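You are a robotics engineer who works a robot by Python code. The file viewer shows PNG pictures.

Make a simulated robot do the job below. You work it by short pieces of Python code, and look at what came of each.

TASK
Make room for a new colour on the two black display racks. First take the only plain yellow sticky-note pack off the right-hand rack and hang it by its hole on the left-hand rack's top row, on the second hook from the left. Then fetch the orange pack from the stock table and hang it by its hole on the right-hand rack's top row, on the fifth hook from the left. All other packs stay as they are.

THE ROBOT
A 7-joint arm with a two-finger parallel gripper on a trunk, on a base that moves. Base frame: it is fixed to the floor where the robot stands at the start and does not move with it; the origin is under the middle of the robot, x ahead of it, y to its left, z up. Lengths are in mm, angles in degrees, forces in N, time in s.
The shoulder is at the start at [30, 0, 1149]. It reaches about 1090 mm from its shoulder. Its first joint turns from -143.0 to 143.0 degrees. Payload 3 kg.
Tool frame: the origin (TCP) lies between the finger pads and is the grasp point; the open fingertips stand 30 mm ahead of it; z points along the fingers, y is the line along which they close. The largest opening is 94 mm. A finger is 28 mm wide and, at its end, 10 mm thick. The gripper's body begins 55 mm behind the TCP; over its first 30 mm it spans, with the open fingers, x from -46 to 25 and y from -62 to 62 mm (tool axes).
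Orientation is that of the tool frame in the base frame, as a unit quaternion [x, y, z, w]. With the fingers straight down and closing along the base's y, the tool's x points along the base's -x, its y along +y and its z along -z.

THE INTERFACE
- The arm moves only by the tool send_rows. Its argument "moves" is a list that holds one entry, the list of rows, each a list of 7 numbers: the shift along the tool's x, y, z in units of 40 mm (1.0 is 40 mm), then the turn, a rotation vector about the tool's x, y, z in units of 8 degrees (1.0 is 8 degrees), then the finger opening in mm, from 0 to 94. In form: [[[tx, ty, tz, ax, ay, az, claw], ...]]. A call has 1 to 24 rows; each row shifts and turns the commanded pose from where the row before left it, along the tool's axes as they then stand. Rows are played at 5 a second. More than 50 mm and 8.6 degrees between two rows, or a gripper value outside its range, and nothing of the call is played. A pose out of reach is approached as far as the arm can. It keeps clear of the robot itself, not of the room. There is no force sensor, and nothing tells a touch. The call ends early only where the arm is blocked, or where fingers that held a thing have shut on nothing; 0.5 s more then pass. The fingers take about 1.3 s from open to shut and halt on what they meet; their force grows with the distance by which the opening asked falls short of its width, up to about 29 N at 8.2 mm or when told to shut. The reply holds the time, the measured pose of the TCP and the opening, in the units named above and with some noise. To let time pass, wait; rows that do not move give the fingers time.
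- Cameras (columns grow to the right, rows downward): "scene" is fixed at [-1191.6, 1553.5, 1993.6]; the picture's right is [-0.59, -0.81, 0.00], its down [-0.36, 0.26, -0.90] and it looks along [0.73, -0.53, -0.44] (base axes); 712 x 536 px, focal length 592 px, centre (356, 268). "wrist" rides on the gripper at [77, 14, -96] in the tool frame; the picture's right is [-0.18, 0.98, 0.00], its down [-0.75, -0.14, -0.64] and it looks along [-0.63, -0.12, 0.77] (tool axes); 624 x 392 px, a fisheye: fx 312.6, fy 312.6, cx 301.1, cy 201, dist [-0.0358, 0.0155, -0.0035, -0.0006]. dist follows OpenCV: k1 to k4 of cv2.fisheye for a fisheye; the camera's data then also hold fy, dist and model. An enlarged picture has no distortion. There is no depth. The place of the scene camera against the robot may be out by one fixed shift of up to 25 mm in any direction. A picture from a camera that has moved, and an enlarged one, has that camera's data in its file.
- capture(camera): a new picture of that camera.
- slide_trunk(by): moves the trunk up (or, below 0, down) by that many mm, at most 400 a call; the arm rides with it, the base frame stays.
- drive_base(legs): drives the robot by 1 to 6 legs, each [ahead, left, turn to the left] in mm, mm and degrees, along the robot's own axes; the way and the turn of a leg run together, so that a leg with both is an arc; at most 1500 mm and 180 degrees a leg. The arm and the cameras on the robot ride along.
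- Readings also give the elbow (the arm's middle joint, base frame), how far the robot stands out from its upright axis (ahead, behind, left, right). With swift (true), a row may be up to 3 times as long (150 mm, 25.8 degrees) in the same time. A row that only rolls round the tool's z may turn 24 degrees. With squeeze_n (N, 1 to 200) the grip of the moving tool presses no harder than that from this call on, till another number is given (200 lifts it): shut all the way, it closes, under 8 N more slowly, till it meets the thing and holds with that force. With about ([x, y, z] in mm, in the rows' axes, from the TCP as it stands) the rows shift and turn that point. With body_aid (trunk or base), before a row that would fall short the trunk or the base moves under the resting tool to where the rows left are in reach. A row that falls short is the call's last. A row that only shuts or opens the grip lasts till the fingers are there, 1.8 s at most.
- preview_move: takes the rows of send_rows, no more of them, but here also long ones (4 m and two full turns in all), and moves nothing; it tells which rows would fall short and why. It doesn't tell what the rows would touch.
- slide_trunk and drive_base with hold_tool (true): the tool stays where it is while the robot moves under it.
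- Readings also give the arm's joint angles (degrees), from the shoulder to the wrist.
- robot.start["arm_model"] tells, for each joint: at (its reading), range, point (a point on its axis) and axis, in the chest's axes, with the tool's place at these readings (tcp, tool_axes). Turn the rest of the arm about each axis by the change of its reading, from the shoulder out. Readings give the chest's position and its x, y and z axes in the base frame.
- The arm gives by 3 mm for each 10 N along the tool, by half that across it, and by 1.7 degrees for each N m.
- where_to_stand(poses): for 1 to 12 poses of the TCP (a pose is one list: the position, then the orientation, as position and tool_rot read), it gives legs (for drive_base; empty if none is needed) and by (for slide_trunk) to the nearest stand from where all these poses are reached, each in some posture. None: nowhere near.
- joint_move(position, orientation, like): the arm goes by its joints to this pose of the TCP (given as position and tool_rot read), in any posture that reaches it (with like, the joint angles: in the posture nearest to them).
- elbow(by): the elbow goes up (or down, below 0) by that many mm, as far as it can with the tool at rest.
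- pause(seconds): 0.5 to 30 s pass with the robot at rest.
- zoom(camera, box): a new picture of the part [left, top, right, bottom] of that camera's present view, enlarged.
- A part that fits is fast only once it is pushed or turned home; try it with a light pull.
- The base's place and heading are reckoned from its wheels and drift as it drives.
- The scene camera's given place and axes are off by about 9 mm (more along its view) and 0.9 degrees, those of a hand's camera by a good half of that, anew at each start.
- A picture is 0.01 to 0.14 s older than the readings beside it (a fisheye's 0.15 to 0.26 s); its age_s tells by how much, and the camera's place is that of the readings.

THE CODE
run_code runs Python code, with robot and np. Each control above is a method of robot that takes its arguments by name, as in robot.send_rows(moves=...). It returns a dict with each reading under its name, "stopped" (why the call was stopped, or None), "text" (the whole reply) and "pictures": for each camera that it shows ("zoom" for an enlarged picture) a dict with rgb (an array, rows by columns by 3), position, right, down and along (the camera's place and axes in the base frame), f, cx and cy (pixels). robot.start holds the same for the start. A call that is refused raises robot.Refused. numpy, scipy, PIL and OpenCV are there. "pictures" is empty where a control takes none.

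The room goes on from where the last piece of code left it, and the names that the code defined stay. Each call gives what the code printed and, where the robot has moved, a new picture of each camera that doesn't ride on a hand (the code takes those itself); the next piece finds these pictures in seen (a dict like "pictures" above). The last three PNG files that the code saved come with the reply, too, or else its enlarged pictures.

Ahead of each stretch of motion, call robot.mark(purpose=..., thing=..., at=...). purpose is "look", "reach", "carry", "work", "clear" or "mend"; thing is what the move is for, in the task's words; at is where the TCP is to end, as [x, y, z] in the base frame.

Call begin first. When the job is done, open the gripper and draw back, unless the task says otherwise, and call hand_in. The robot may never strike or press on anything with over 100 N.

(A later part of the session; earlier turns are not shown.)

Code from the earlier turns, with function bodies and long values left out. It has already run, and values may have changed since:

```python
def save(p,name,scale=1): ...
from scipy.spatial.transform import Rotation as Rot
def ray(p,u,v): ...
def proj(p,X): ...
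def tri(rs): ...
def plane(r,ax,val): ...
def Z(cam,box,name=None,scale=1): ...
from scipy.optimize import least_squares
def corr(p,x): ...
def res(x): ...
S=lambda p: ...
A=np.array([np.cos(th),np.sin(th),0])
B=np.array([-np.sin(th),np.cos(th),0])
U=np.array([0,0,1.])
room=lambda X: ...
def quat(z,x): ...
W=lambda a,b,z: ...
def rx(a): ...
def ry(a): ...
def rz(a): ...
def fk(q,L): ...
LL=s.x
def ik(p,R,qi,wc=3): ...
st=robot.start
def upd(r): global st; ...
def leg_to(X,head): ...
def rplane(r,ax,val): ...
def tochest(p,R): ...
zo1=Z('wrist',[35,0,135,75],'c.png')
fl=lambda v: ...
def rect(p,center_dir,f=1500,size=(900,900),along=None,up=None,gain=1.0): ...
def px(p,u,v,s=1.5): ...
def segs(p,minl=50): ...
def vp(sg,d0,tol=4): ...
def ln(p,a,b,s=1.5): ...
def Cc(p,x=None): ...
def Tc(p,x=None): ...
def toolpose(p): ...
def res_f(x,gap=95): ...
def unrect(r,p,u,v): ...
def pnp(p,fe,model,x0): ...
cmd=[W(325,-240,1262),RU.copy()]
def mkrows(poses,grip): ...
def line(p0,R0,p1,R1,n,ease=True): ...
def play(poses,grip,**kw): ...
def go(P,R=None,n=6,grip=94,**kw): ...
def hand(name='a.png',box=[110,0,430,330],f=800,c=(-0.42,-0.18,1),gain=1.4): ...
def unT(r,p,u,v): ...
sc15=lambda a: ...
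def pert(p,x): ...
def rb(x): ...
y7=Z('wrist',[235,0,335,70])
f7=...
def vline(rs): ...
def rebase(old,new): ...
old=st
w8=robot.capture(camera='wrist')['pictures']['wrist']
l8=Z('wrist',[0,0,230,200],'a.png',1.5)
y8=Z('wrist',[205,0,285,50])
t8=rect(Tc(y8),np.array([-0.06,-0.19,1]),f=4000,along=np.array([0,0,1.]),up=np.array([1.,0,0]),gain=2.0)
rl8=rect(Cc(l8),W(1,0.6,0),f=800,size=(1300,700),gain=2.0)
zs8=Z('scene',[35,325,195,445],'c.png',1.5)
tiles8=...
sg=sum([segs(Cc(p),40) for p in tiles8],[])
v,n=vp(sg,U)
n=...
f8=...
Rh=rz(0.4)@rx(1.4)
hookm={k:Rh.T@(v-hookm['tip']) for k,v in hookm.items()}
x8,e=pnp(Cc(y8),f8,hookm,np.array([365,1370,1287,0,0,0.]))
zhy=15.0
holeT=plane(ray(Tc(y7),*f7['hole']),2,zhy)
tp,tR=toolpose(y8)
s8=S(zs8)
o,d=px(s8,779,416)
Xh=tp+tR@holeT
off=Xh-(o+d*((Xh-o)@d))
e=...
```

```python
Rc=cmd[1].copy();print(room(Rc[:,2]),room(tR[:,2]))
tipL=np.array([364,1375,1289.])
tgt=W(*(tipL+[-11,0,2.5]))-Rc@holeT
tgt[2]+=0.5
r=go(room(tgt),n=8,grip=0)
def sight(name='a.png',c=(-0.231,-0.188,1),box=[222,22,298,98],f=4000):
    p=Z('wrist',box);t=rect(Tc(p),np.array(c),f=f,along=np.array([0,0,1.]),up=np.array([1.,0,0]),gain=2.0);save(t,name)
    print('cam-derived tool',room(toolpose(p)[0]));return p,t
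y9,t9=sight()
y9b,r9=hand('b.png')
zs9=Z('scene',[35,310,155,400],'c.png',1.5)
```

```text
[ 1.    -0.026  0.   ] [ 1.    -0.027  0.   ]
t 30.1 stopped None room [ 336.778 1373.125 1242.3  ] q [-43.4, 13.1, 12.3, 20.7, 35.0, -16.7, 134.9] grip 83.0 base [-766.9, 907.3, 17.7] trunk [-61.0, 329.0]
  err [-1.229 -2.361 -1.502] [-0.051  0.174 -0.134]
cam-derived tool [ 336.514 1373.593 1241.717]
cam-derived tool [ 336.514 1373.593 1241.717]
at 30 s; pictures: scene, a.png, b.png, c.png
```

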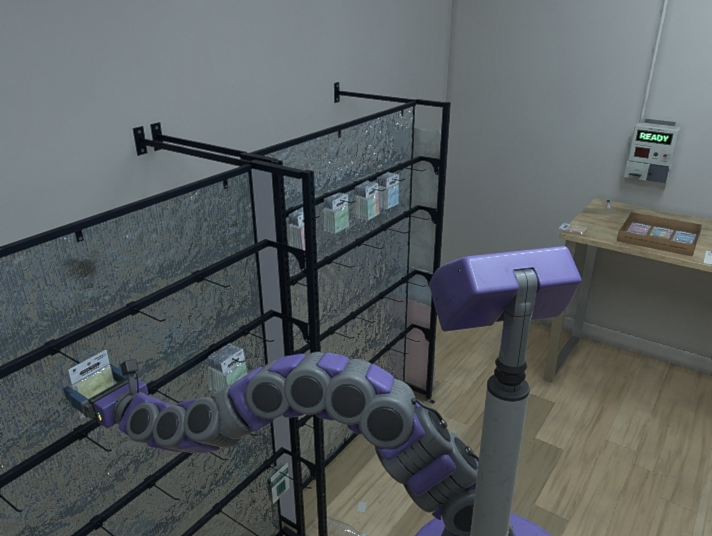

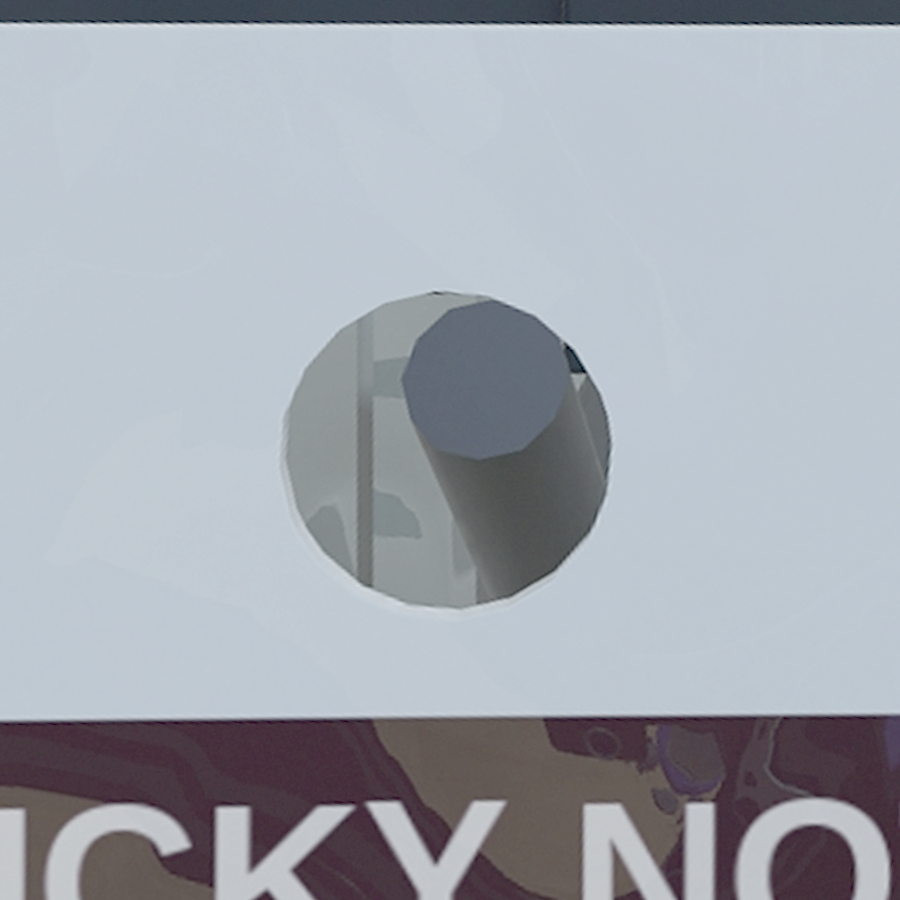

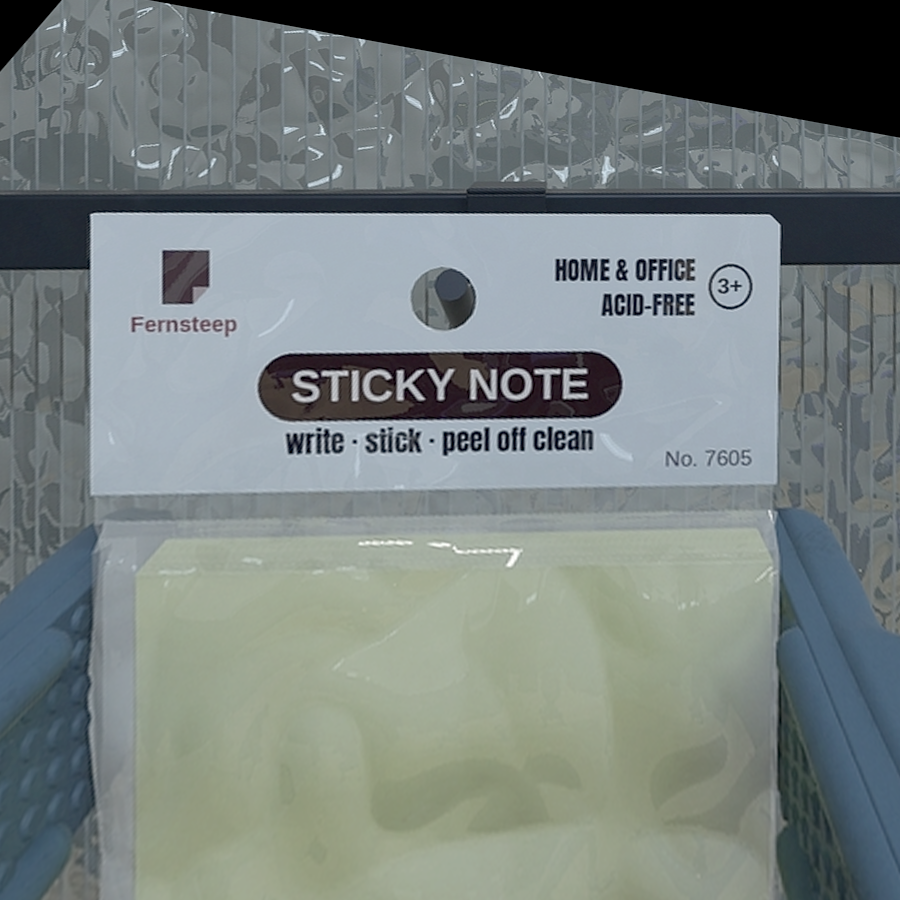

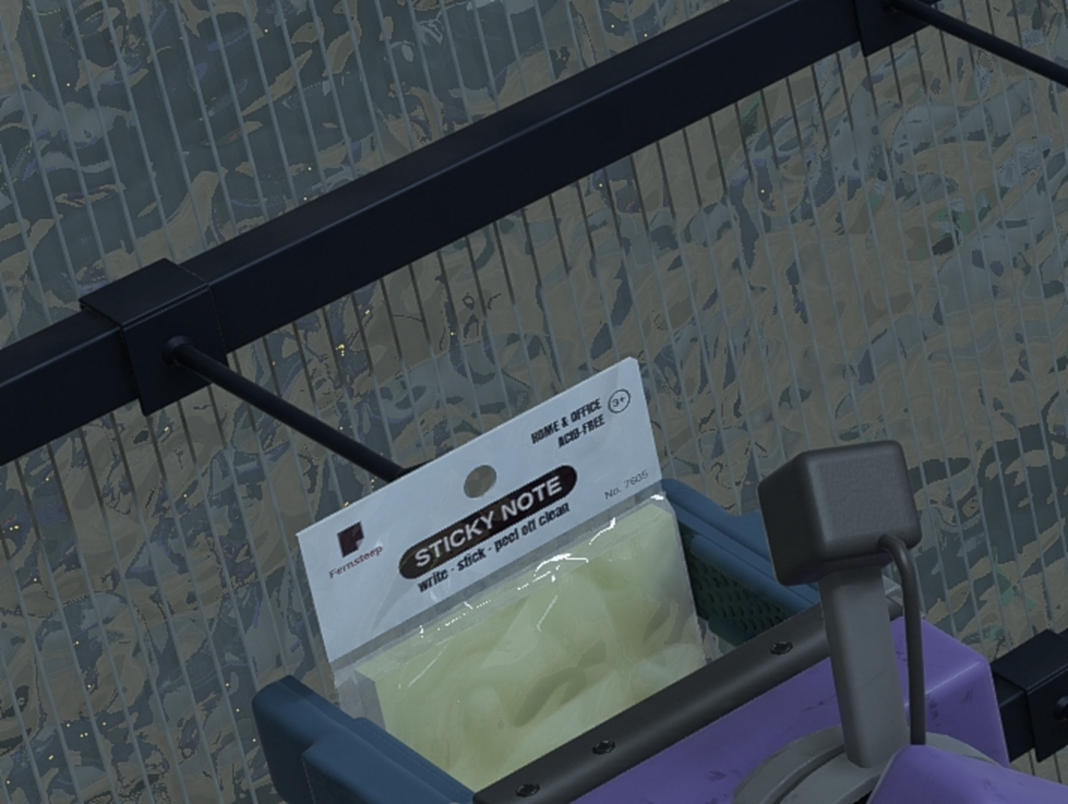

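```python
tp,tR=toolpose(y9);Xh=tp+tR@holeT
s9=S(zs9);o,d=px(s9,479,481);off=Xh-(o+d*((Xh-o)@d));print(room(off))
s8=S(zs8);s8['position']=s8['position']+off
rt=ray(Cc(y9),*unT(t9,y9,485,379))
X,e=tri([px(s8,329,251),rt]);print('tip-hole',room(X-Xh),e)
for dd in (11,12,13): print(room(tR@(plane(ray(t9,485,379),2,15+dd)-plane(ray(t9,447,450),2,15))))
```

```text
[-7.516 -1.978 -9.403]
tip-hole [13.957  1.203 -1.231] [0.07503819220946709, 0.07503819220910896]
[11.023  0.714 -0.568]
[12.027  0.865 -0.783]
[13.031  1.017 -0.997]
at 30 s; pictures: none, as the robot has not moved
```

```python
r=go(room(cmd[0])+[10.2,1.05,-0.6],n=3,grip=0)
y10,t10=sight()
zs10=Z('scene',[35,310,155,400],'c.png',1.5)
```

```text
t 30.9 stopped None room [ 347.663 1374.068 1240.   ] q [-43.5, 13.7, 12.4, 19.8, 35.5, -16.0, 134.2] grip 83.0 base [-766.9, 907.3, 17.7] trunk [-61.0, 329.0]
  err [-0.545 -2.468 -3.202] [-0.051  0.174 -0.134]
cam-derived tool [ 347.035 1375.717 1239.617]
at 31 s; pictures: scene, a.png, c.png
```

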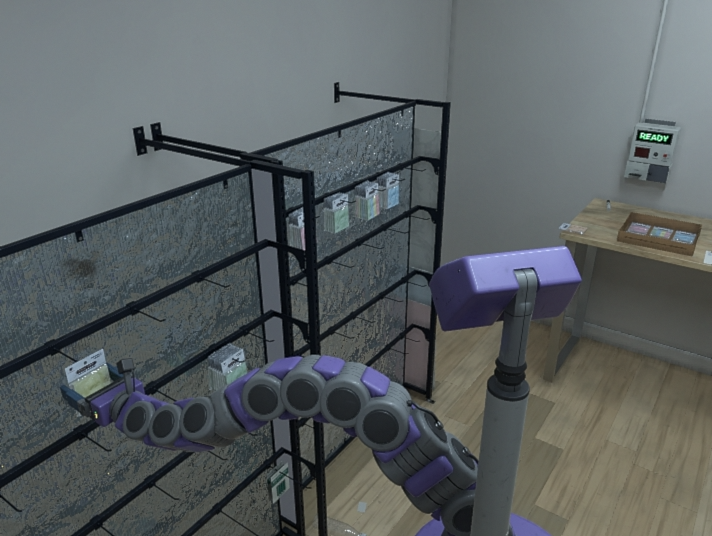

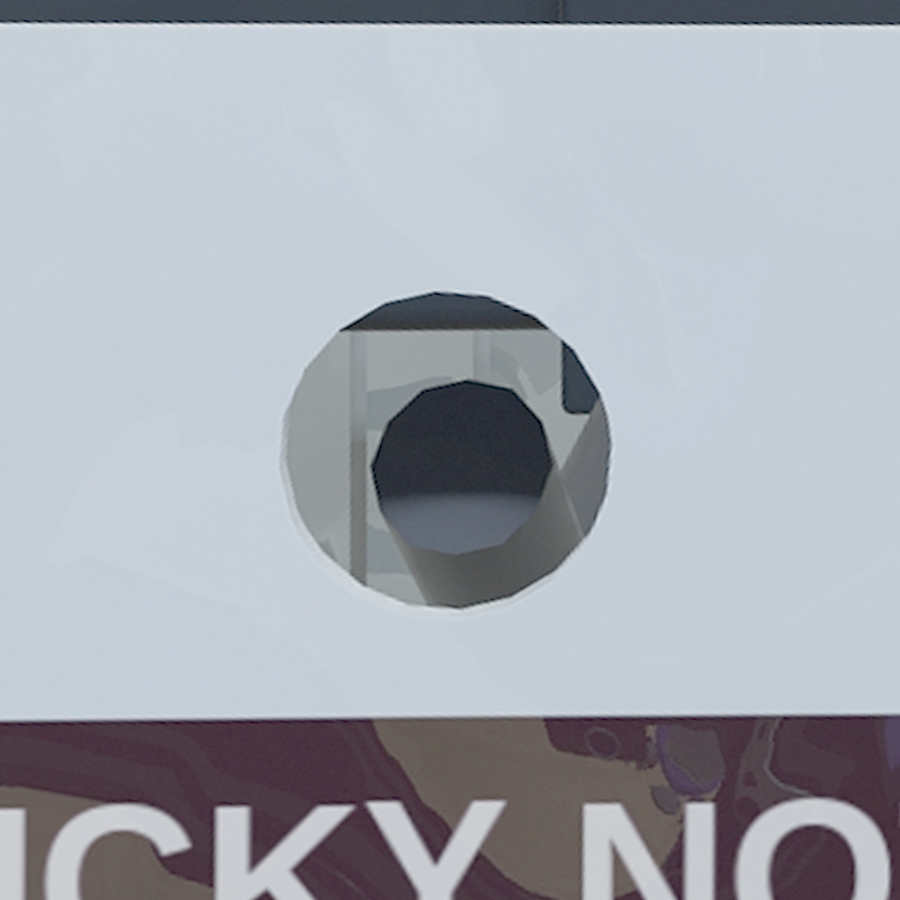

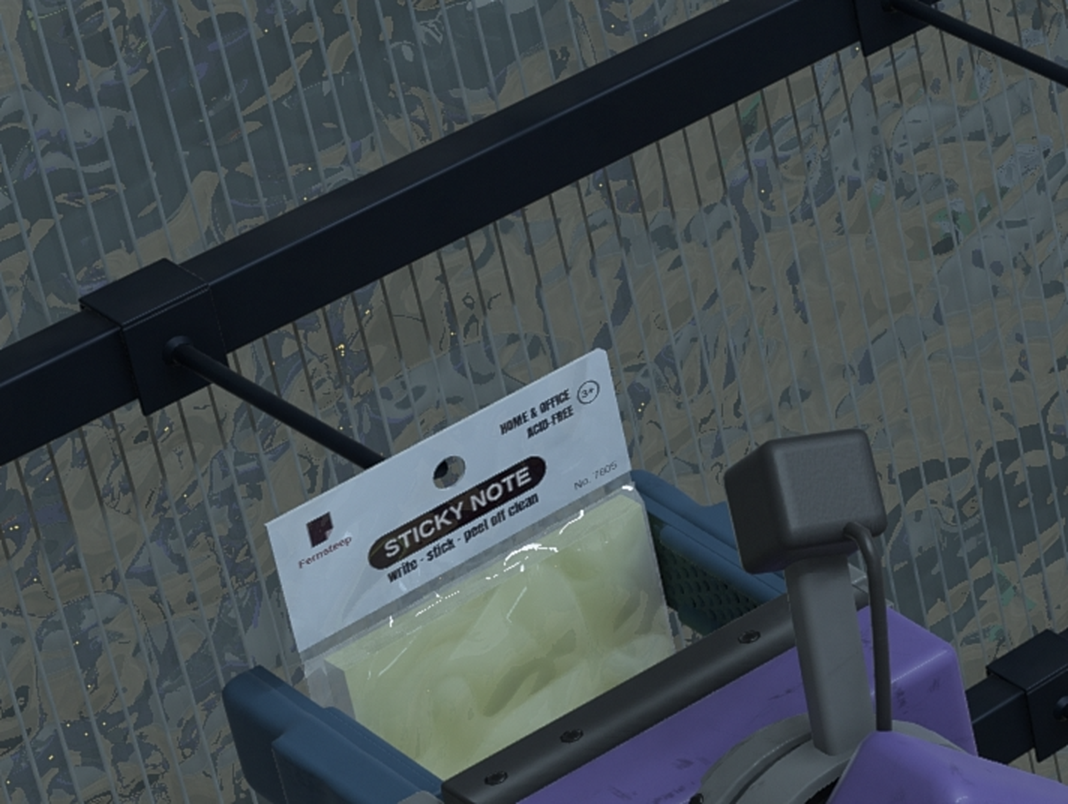

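```python
c0=room(cmd[0])
D=[(3.5,0.2,-1.4),(7.5,0.2,-3.6),(12,0.3,-6.2),(16.5,0.3,-8.8),(21,0.3,-11.1),(26,0.4,-11.4),(31,0.4,-11.4)]
r=play([(W(*(c0+d)),Rc) for d in D],0)
y11,t11=sight()
y11b,r11=hand('b.png')
zs11=Z('scene',[35,310,155,400],'c.png',1.5)
```

```text
t 32.8 stopped None room [ 378.947 1375.355 1229.7  ] q [-43.6, 15.8, 12.7, 17.3, 36.1, -14.4, 133.5] grip 83.0 base [-766.9, 907.3, 17.7] trunk [-61.0, 329.0]
  err [-0.261 -1.581 -2.102] [-0.131  0.188  0.106]
cam-derived tool [ 378.367 1376.299 1229.642]
cam-derived tool [ 378.367 1376.299 1229.642]
at 33 s; pictures: scene, a.png, b.png, c.png
```

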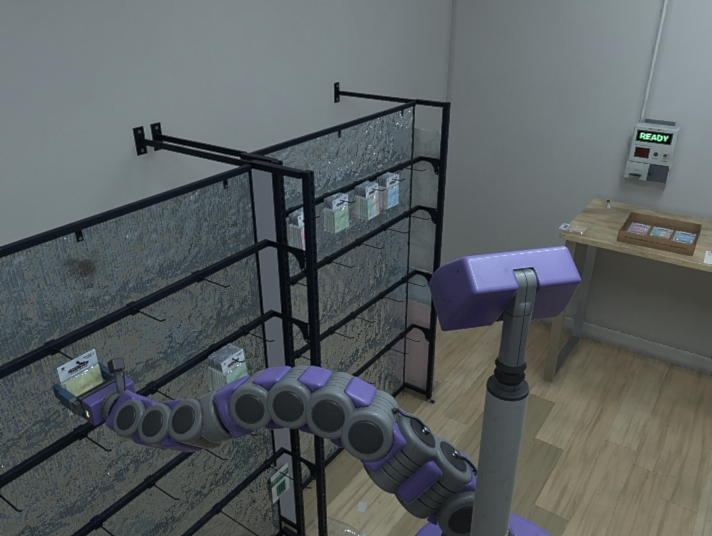

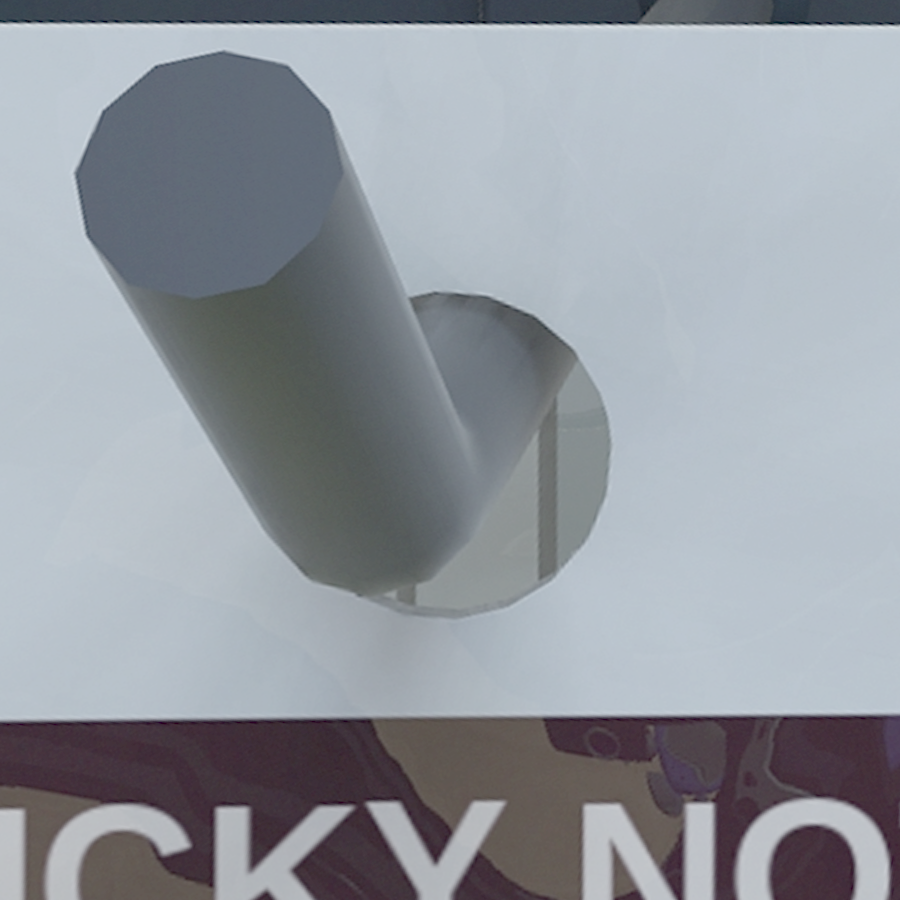

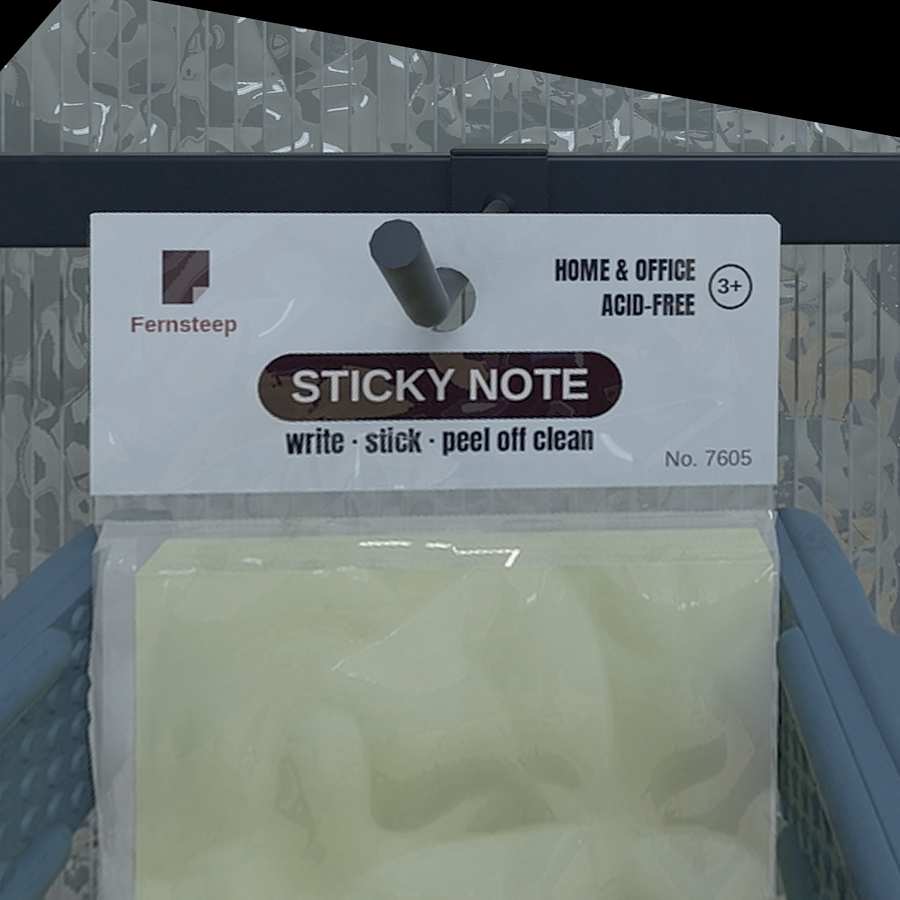

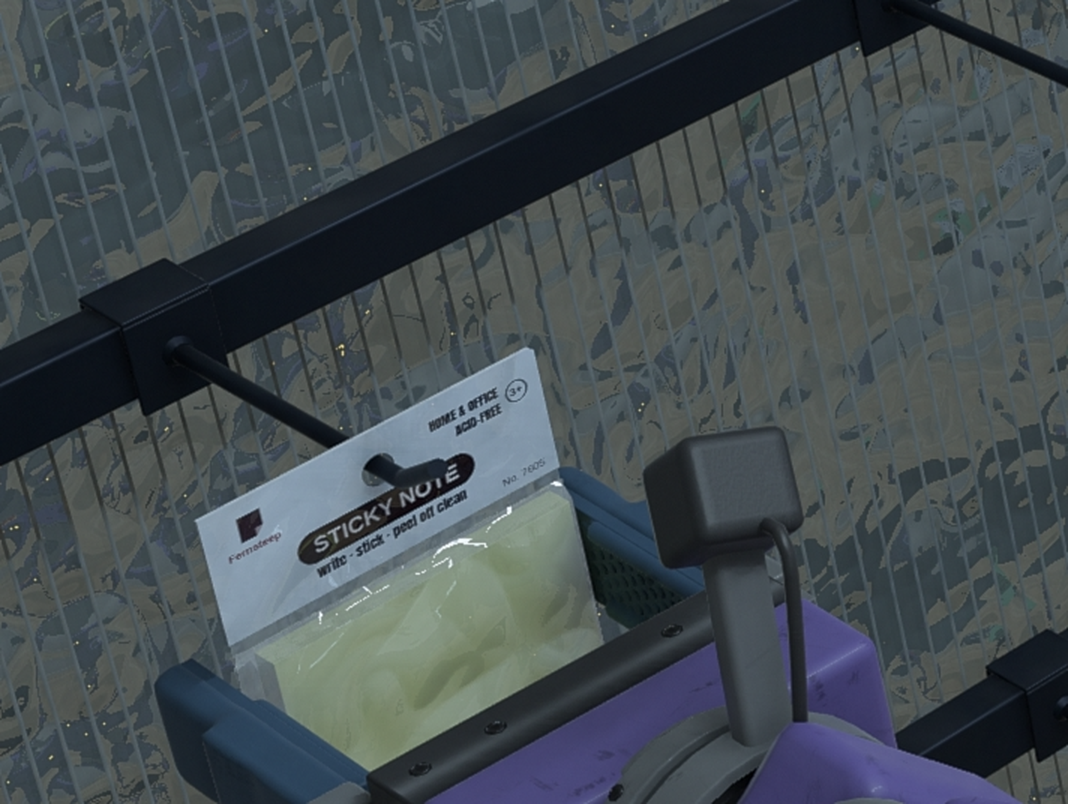

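```python
c0=room(cmd[0])
D=[(5,0,0.9),(14,0.1,1.1),(24,0.2,1.1),(33,0.2,1.1),(38,0.3,0.4)]
r=play([(W(*(c0+d)),Rc) for d in D],0)
y12,r12=hand('a.png')
robot.mark(purpose='clear',thing='plain yellow sticky-note pack',at=fl(W(200,1376,1235)))
r=play([(cmd[0],Rc)],94)
y13,r13=hand('b.png')
zs13=Z('scene',[20,310,140,400],'c.png',1.5)
```

```text
t 34.1 stopped None room [ 417.685 1375.266 1230.5  ] q [-44.0, 18.4, 13.0, 13.3, 41.4, -11.5, 128.2] grip 83.0 base [-766.9, 907.3, 17.7] trunk [-61.0, 329.0]
  err [ 0.477 -1.97  -1.702] [-0.051  0.174  0.026]
cam-derived tool [ 417.023 1376.131 1229.742]
t 34.6 stopped None room [ 416.575 1374.799 1230.1  ] q [-44.0, 18.4, 13.0, 13.3, 41.4, -11.5, 128.3] grip 94.1 base [-766.9, 907.3, 17.7] trunk [-61.0, 329.0]
  err [-0.633 -2.437 -2.102] [-0.051  0.174  0.026]
cam-derived tool [ 417.924 1375.818 1230.455]
at 35 s; pictures: scene, a.png, b.png, c.png
```

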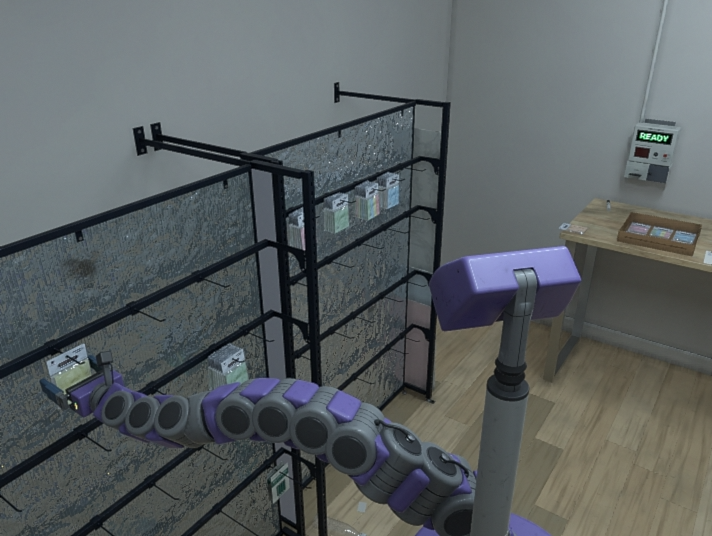

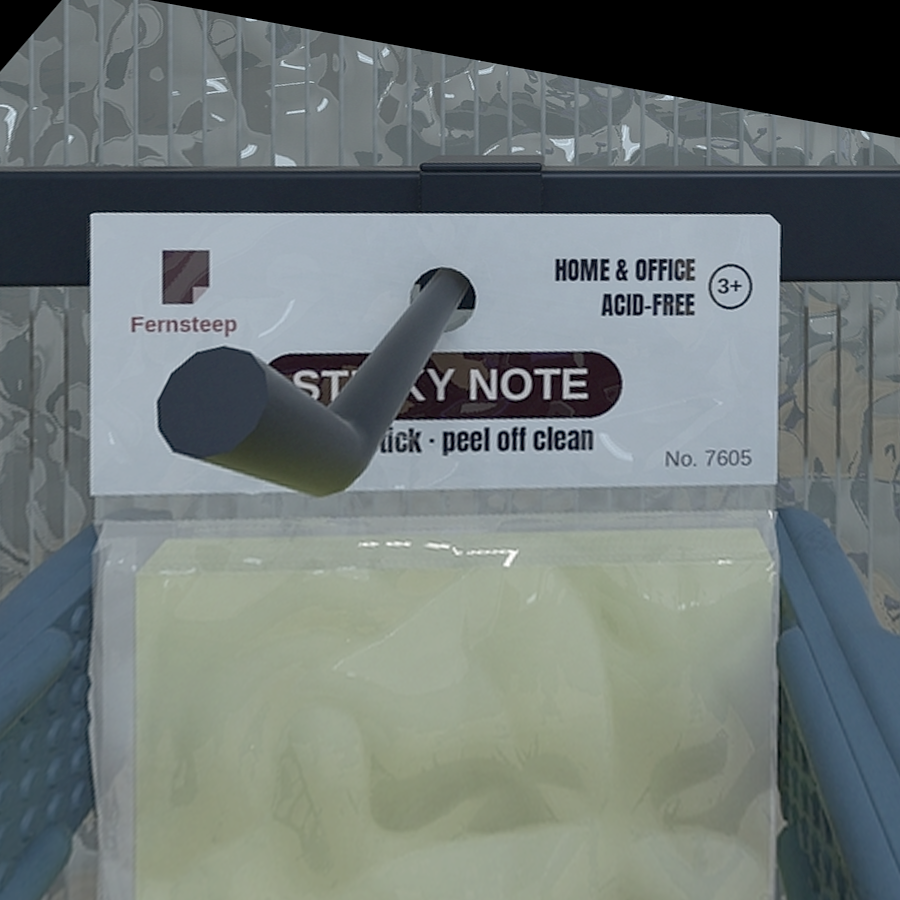

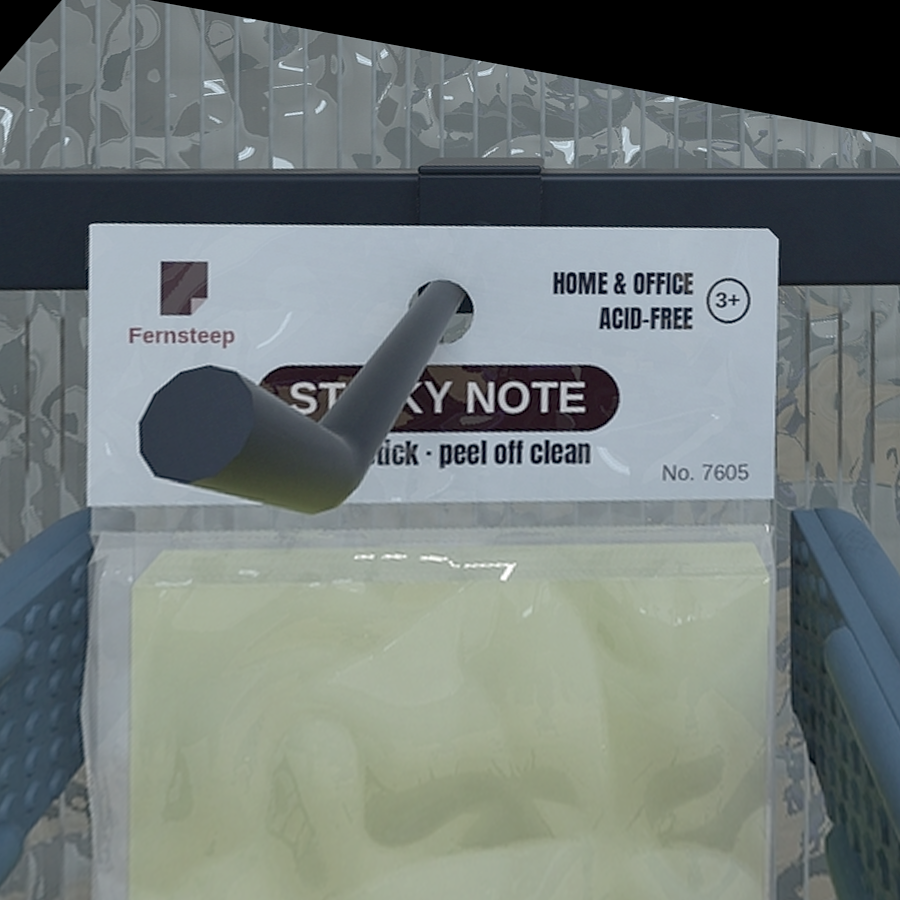

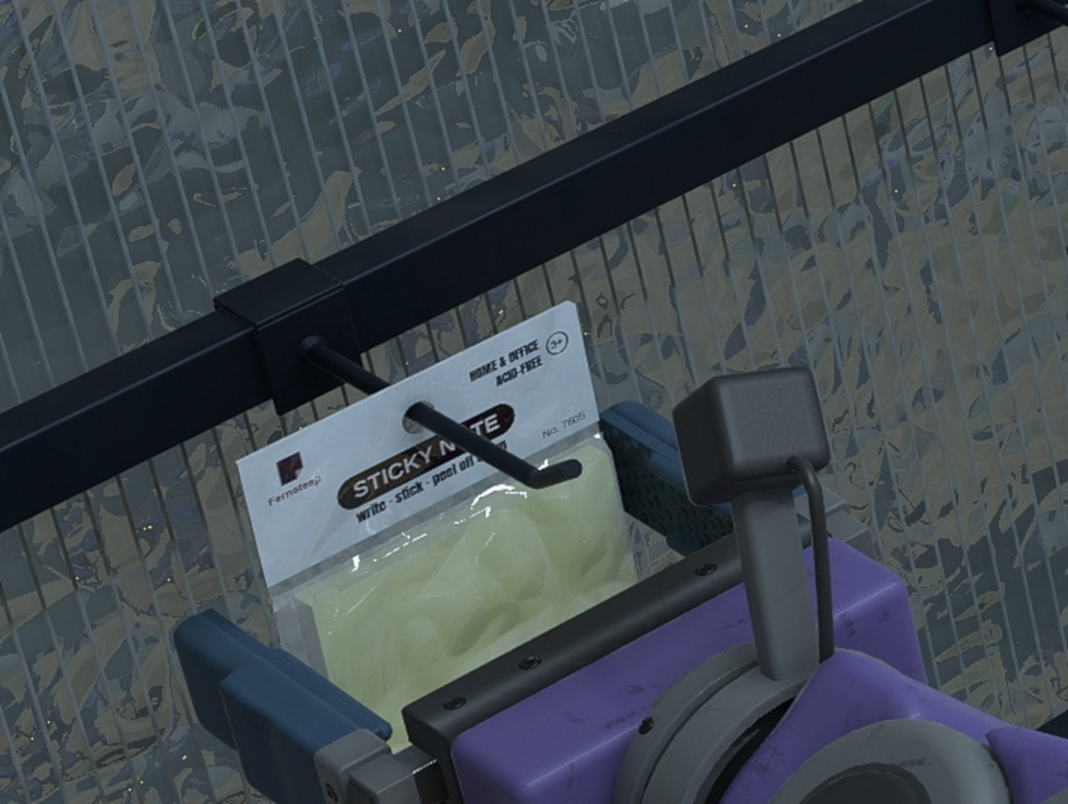

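```python
r=go(room(cmd[0])+[-228,0,0],n=9,grip=94)
w14=robot.capture(camera='wrist')['pictures']['wrist'];save(w14,'a.png',2)
RD=Rot.from_quat(quat([0,0,-1],[1,0,0])).as_matrix()
for z in (1100,1000,922): print(ik(np.array([305,-470,z-1053]),RD,[58,15,0,25,0,12,122]))
# orange pack from the earlier hand picture taken at the first stand
fo1=dict(pbl=(258,66),pbr=(92,121),ptl=(414,321),ptr=(272,360),tl=(494,428),hbl=(440,342),hbr=(286,381),hole=(402,421))
fo1={k:np.array(v,float) for k,v in fo1.items()}
padF=dict(ptl=(38,38,0),ptr=(38,-38,0),pbl=(-38,38,0),pbr=(-38,-38,0))
x,e=pnp(Cc(zo1),fo1,padF,np.array([10,-885,900,0,0,0.]));print(x,e)
for k in fo1: print(k,rplane(ray(Cc(zo1),*fo1[k]),2,x[2]-(0 if k[0]=='p' else 4.5)))
```

```text
t 37.0 stopped None room [ 190.579 1372.507 1231.7  ] q [-46.6, 7.0, 11.6, 30.2, 37.0, -24.6, 141.3] grip 94.1 base [-766.9, 907.3, 17.7] trunk [-61.0, 329.0]
  err [ 1.372 -4.729 -0.502] [-0.131  0.188 -0.054]
(array([ 60.658,  11.332,  -0.895,  17.183,   1.521,  25.755, 120.007]), np.float64(0.0012766202546210233))
(array([ 60.958,  13.131,  -1.362,  20.128,   2.428,  20.029, 119.559]), np.float64(0.0007432118643829877))
(array([ 61.053,  15.362,  -1.583,  21.321,   2.926,  16.207, 119.293]), np.float64(0.0007802645364806052))
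[  18.503 -899.86   884.839   -0.734    0.013    0.829] 0.9470894104280205
pbl [ -19.934 -861.677  884.839]
pbr [ -19.134 -939.064  884.839]
ptl [  55.943 -861.337  884.839]
ptr [  57.006 -937.281  884.839]
tl [  98.206 -857.359  880.339]
hbl [  64.118 -858.602  880.339]
hbr [  64.504 -942.124  880.339]
hole [  87.922 -900.014  880.339]
at 37 s; pictures: scene, a.png
```

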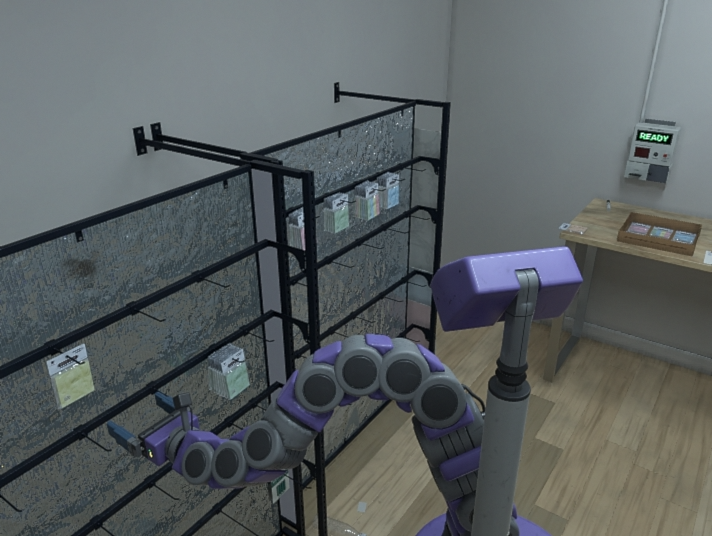

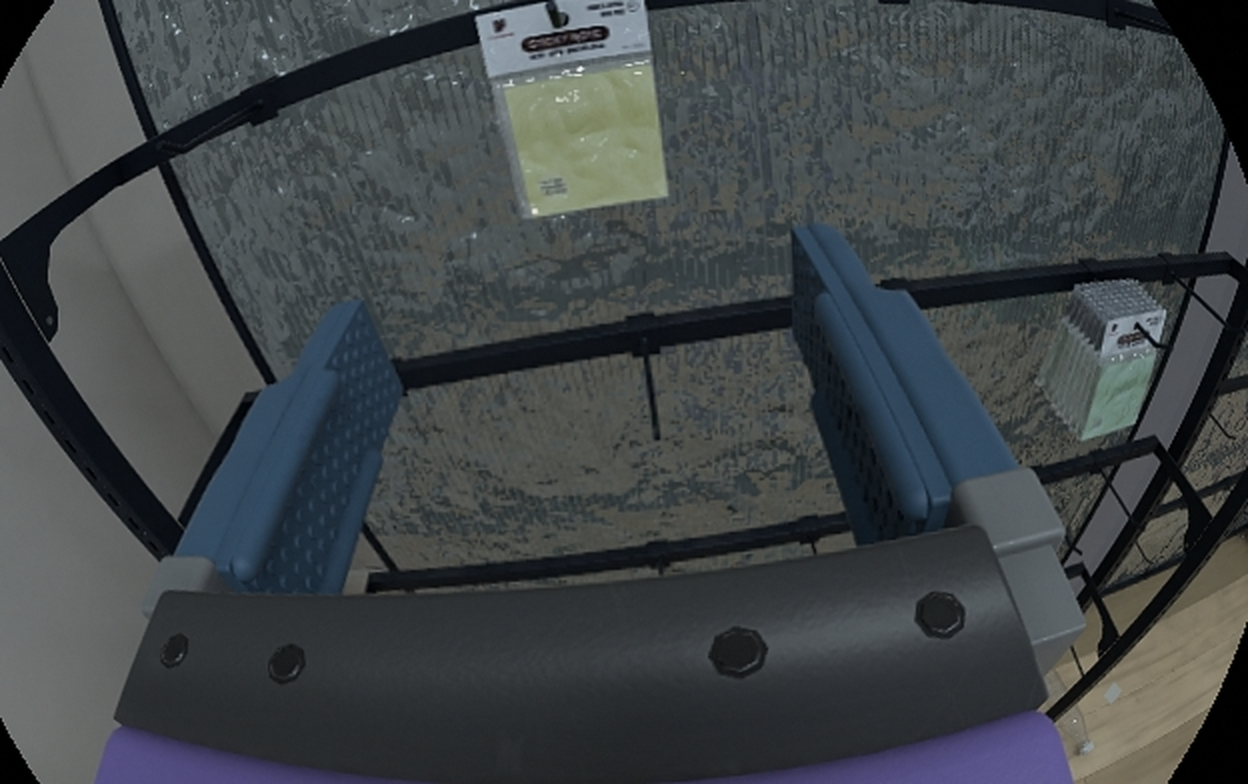

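```python
robot.mark(purpose='reach',thing='orange pack',at=fl(W(40,-900,907)))
l1=leg_to(W(-440,200,0),17.7);l2=np.array(leg_to(W(-290,-405,0),17.7))-l1;print(l1,l2)
old=st
upd(robot.drive_base(legs=[l1,fl(l2)]));rebase(old,st);print(st['text']);print(room(np.r_[st['robot x, y, heading'][:2],0]))
w15=robot.capture(camera='wrist')['pictures']['wrist'];save(w15,'b.png',2)
u=proj(Cc(w15),W(520,-168,1276));print(u)
y15=Z('wrist',[int(u[0]-55),0,int(u[0]+55),50]);t15=rect(Cc(y15),W(520,-168,1276)-Cc(y15)['position'],f=2600,gain=2.0);save(t15,'a.png')
```

```text
[10.98849198221659, -905.9964485966718, 0.0] [ 161.587 -602.009    0.   ]
t 45.1 stopped None room [ 346.657 -148.752 1230.5  ] q [-46.8, 7.0, 11.6, 30.2, 37.2, -24.6, 141.2] grip 94.1 base [-127.4, -479.4, 17.6] trunk [-61.0, 329.0]
t: 45.1
position: [376.1, -29.1, 1230.5]
tool_rot: [0.7, 0.106, 0.699, -0.104]
gripper_width: 94.1
joint angles: [-46.8, 7.0, 11.6, 30.2, 37.2, -24.6, 141.2]
elbow: [89.3, -251.6, 1394.4]
trunk travel left (down, up): [-61.0, 329.0]
robot x, y, heading: [-127.4, -479.4, 17.6]
stands out: [647.0, 300.0, 345.0, 267.0]
chest position: [-126.2, -476.2, 1053.9]
chest axes: [[0.953, 0.303, -0.0019], [-0.303, 0.953, -0.0016], [0.0013, 0.0021, 1.0]]
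[-275.097 -412.767    0.   ]
[304.632  12.823]
at 45 s; pictures: scene, b.png, a.png
```

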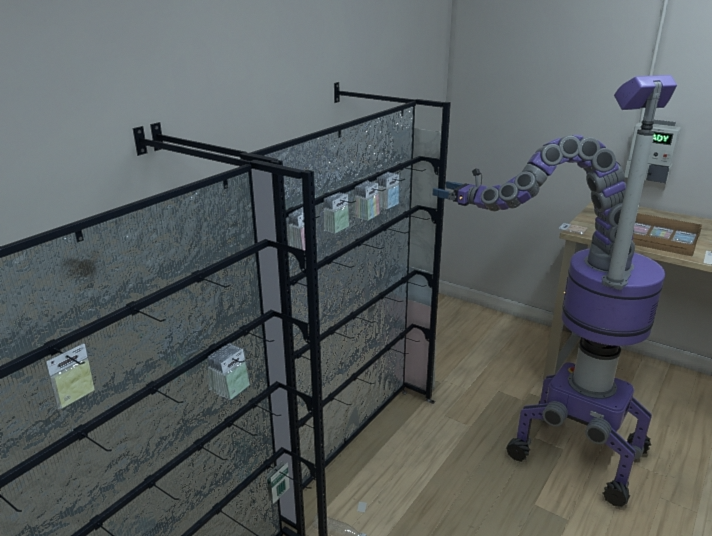

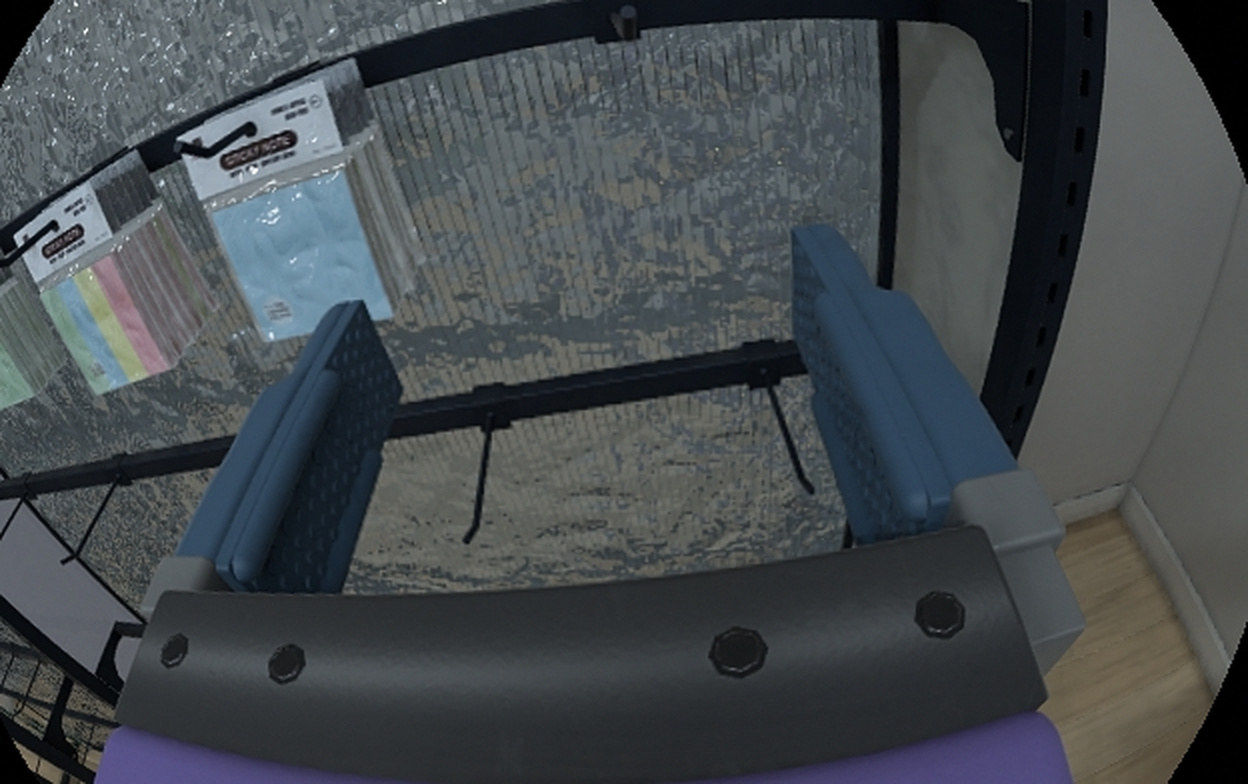

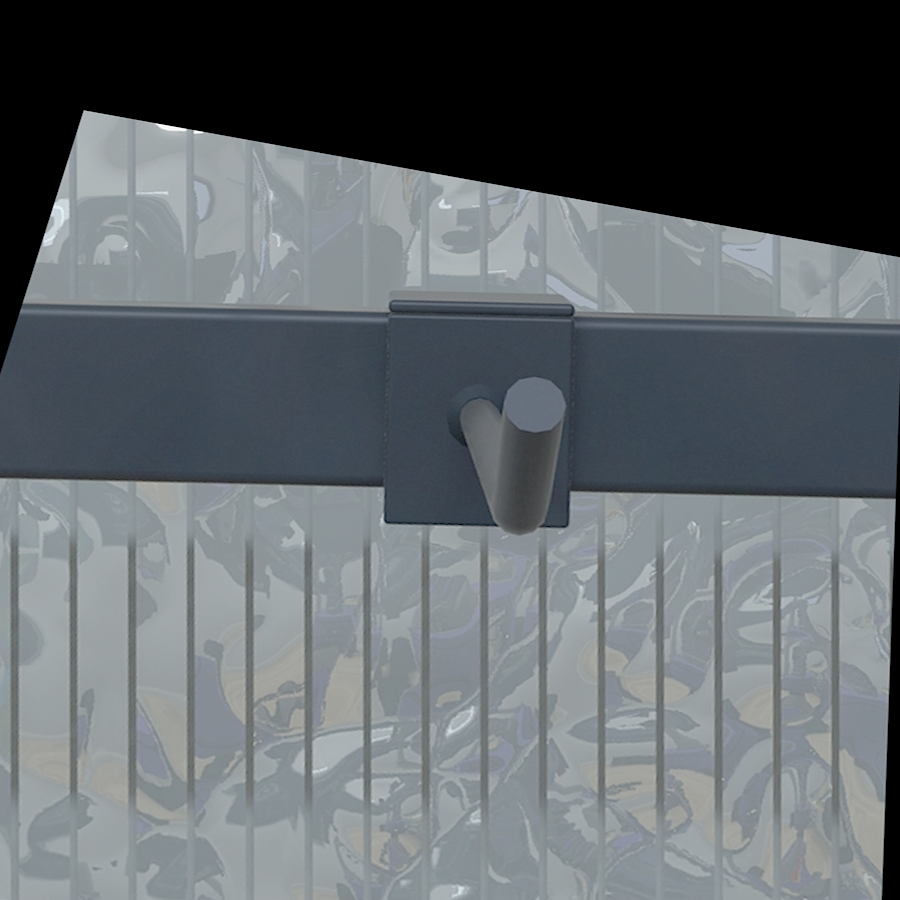

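```python
f15={k:unrect(t15,Cc(y15),*a) for k,a in dict(tip=(534,404),cbl=(384,523),cbr=(569,528),ctl=(389,299),ctr=(574,304),base=(477,415),bend=(520,506)).items()}
x15,e=pnp(Cc(y15),f15,hookm,np.array([463,-170,1285,0,0,0.]));print(x15,e,room(toolpose(y15)[0]))
RDo=Rot.from_quat(quat([0,0,-1],rz(0.8)@A)).as_matrix()
def jpath(qa,qb):
    C=np.array(st['chest axes']).T
    for t in np.linspace(0,1,13):
        q=np.array(qa)*(1-t)+np.array(qb)*t;p,R,_,_=fk(q,LL);pw=C@p+st['chest position'];Rw=C@R
        ext=[room(pw+Rw@np.array(e)) for e in [(14,57,30),(14,-57,30),(-14,57,30),(-14,-57,30),(95,14,-85),(62,43,28),(62,-43,28),(-62,43,30),(-62,-43,30)]]
        print(room(pw),room(Rw[:,2]),'max a %.0f (with pack %.0f) min z %.0f'%(max(e[0] for e in ext[:5]),max(e[0] for e in ext),min(e[2] for e in ext)))
Po=(55,-895,1020)
qo,e=ik(*tochest(W(*Po),RDo),[58,15,0,25,0,12,122]);print(qo,e)
jpath(st['joint angles'],qo)
```

```text
[ 459.411 -173.464 1285.518    1.418   -0.183    0.575] 2.454817838704912 [ 347.018 -147.411 1229.93 ]
[ 58.206  14.027  -0.886  17.716   1.581  22.356 120.403] 0.0008745272553940531
[ 344.466 -148.667 1234.82 ] [ 1.    -0.031 -0.   ] max a 376 (with pack 376) min z 1173
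[ 388.852 -195.789 1221.986] [ 0.997 -0.031 -0.075] max a 421 (with pack 423) min z 1156
[ 424.734 -251.258 1207.052] [ 0.987 -0.035 -0.157] max a 458 (with pack 463) min z 1137
[ 450.371 -314.338 1189.605] [ 0.968 -0.045 -0.248] max a 483 (with pack 493) min z 1116
[ 464.056 -383.92  1169.583] [ 0.936 -0.061 -0.347] max a 498 (with pack 513) min z 1093
[ 464.2   -458.443 1147.32 ] [ 0.887 -0.084 -0.455] max a 499 (with pack 519) min z 1070
[ 449.473 -535.828 1123.544] [ 0.817 -0.11  -0.566] max a 486 (with pack 511) min z 1046
[ 418.994 -613.471 1099.331] [ 0.724 -0.135 -0.676] max a 455 (with pack 485) min z 1025
[ 372.545 -688.315 1076.01 ] [ 0.608 -0.153 -0.779] max a 408 (with pack 443) min z 1006
[ 310.775 -757.026 1055.044] [ 0.47  -0.156 -0.869] max a 356 (with pack 383) min z 992
[ 235.33  -816.265 1037.892] [ 0.316 -0.135 -0.939] max a 300 (with pack 307) min z 984
[ 148.88  -863.029 1025.862] [ 0.155 -0.084 -0.984] max a 230 (with pack 230) min z 983
[  55.006 -895.009 1019.988] [ 0. -0. -1.] max a 150 (with pack 150) min z 990
at 45 s; pictures: none, as the robot has not moved
```

```python
def arcpath(qa,qb,Pa,Pm,Pb,Ra,Rb,n):
    C=np.array(st['chest axes']).T;cp=np.array(st['chest position']);qa=np.array(qa);qb=np.array(qb);out=[];q=qa.copy()
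    Ea=Rot.from_matrix(Ra@(C@fk(qa,LL)[1]).T).as_rotvec();Eb=Rot.from_matrix(Rb@(C@fk(qb,LL)[1]).T).as_rotvec()
    for i in range(1,n+1):
        t=i/n;t=0.6*t+0.4*t*t*(3-2*t)
        P=W(*((1-t)**2*np.array(Pa)+2*t*(1-t)*np.array(Pm)+t*t*np.array(Pb)))
        ql=qa*(1-t)+qb*t
        def f(x):
            qq=ql.copy();qq[[0,1,3]]=x;return C@fk(qq,LL)[0]+cp-P
        x=least_squares(f,q[[0,1,3]]).x;q=ql.copy();q[[0,1,3]]=x
        R=Rot.from_rotvec(Ea*(1-t)+Eb*t).as_matrix()@Rot.from_matrix(C@fk(q,LL)[1]).as_matrix()
        if i==n:R=Rb
        out.append((P,R))
        ext=[room(P+R@np.array(e)) for e in [(14,57,30),(14,-57,30),(-14,57,30),(-14,-57,30),(95,14,-85),(62,43,28),(62,-43,28),(-62,43,30),(-62,-43,30)]]
        print(room(P).round(),room(R[:,2]).round(2),q.round(1),'max a %.0f minz %.0f'%(max(e[0] for e in ext),min(e[2] for e in ext)))
    return out
cmd[0]=(np.array(st['position'])+toolpose(y15)[0])/2;cmd[1]=Rot.from_quat(st['tool_rot']).as_matrix()
path=arcpath(st['joint angles'],qo,room(cmd[0]),(330,-600,1150),Po,cmd[1],RDo,22)
rows=np.array(mkrows(path,94));print(np.linalg.norm(rows[:,:3],axis=1).max()*40,np.linalg.norm(rows[:,3:6],axis=1).max()*8)
print(robot.preview_move(moves=[rows.tolist()])['text'])
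```

```text
[ 346. -175. 1225.] [ 1.   -0.02 -0.06] [-42.5   6.2  11.2  31.   36.1 -23.2 140.6] max a 378 minz 1161
[ 344. -205. 1220.] [ 0.99 -0.01 -0.11] [-37.7   5.3  10.8  31.9  34.9 -21.6 139.9] max a 379 minz 1153
[ 341. -239. 1213.] [ 0.99 -0.01 -0.17] [-32.4   4.3  10.3  32.7  33.6 -19.8 139.1] max a 379 minz 1144
[ 337. -275. 1206.] [ 0.97 -0.01 -0.22] [-26.6   3.4   9.8  33.3  32.1 -17.8 138.2] max a 378 minz 1135
[ 331. -313. 1198.] [ 0.96 -0.02 -0.29] [-20.6   2.7   9.2  33.8  30.5 -15.7 137.3] max a 376 minz 1125
[ 324. -353. 1189.] [ 0.94 -0.04 -0.35] [-14.3   2.1   8.6  34.1  28.8 -13.5 136.3] max a 373 minz 1115
[ 316. -394. 1180.] [ 0.91 -0.06 -0.41] [ -7.9   1.7   8.   34.2  27.  -11.1 135.2] max a 368 minz 1105
[ 306. -436. 1170.] [ 0.88 -0.08 -0.48] [ -1.5   1.4   7.4  34.1  25.1  -8.7 134.2] max a 361 minz 1095
[ 294. -478. 1160.] [ 0.83 -0.1  -0.54] [  4.8   1.4   6.7  33.7  23.3  -6.2 133.1] max a 352 minz 1084
[ 281. -520. 1149.] [ 0.79 -0.13 -0.61] [ 11.    1.5   6.   33.2  21.3  -3.7 131.9] max a 341 minz 1074
[ 265. -561. 1138.] [ 0.73 -0.14 -0.67] [ 16.8   1.9   5.4  32.5  19.4  -1.1 130.8] max a 329 minz 1064
[ 249. -601. 1126.] [ 0.67 -0.15 -0.73] [ 22.4   2.5   4.7  31.5  17.5   1.4 129.7] max a 314 minz 1055
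[ 231. -640. 1114.] [ 0.6  -0.16 -0.79] [ 27.6   3.3   4.   30.4  15.5   4.  128.5] max a 298 minz 1046
[ 212. -677. 1102.] [ 0.52 -0.16 -0.84] [ 32.4   4.3   3.3  29.2  13.6   6.5 127.4] max a 280 minz 1037
[ 191. -713. 1090.] [ 0.45 -0.15 -0.88] [ 36.8   5.4   2.7  27.8  11.8   8.9 126.4] max a 260 minz 1029
[ 171. -747. 1079.] [ 0.37 -0.14 -0.92] [ 40.9   6.6   2.1  26.4  10.   11.2 125.3] max a 240 minz 1022
[ 150. -778. 1067.] [ 0.3  -0.12 -0.95] [ 44.5   7.9   1.5  24.8   8.3  13.5 124.3] max a 218 minz 1015
[ 129. -807. 1056.] [ 0.22 -0.09 -0.97] [ 47.9   9.2   0.9  23.3   6.7  15.6 123.4] max a 203 minz 1009
[ 108. -833. 1046.] [ 0.16 -0.07 -0.99] [ 50.9  10.5   0.4  21.8   5.2  17.6 122.5] max a 189 minz 1004
[  89. -857. 1036.] [ 0.1  -0.05 -0.99] [ 53.7  11.8  -0.1  20.3   3.9  19.4 121.7] max a 176 minz 999
[  71. -877. 1028.] [ 0.04 -0.02 -1.  ] [ 56.1  13.   -0.5  19.    2.6  21.  121. ] max a 163 minz 994
[  55. -895. 1020.] [ 0.  0. -1.] [ 58.2  14.   -0.9  17.7   1.6  22.4 120.4] max a 150 minz 990
45.27744178690199 5.127115653078047
every row is in reach
at 45 s; pictures: scene
```

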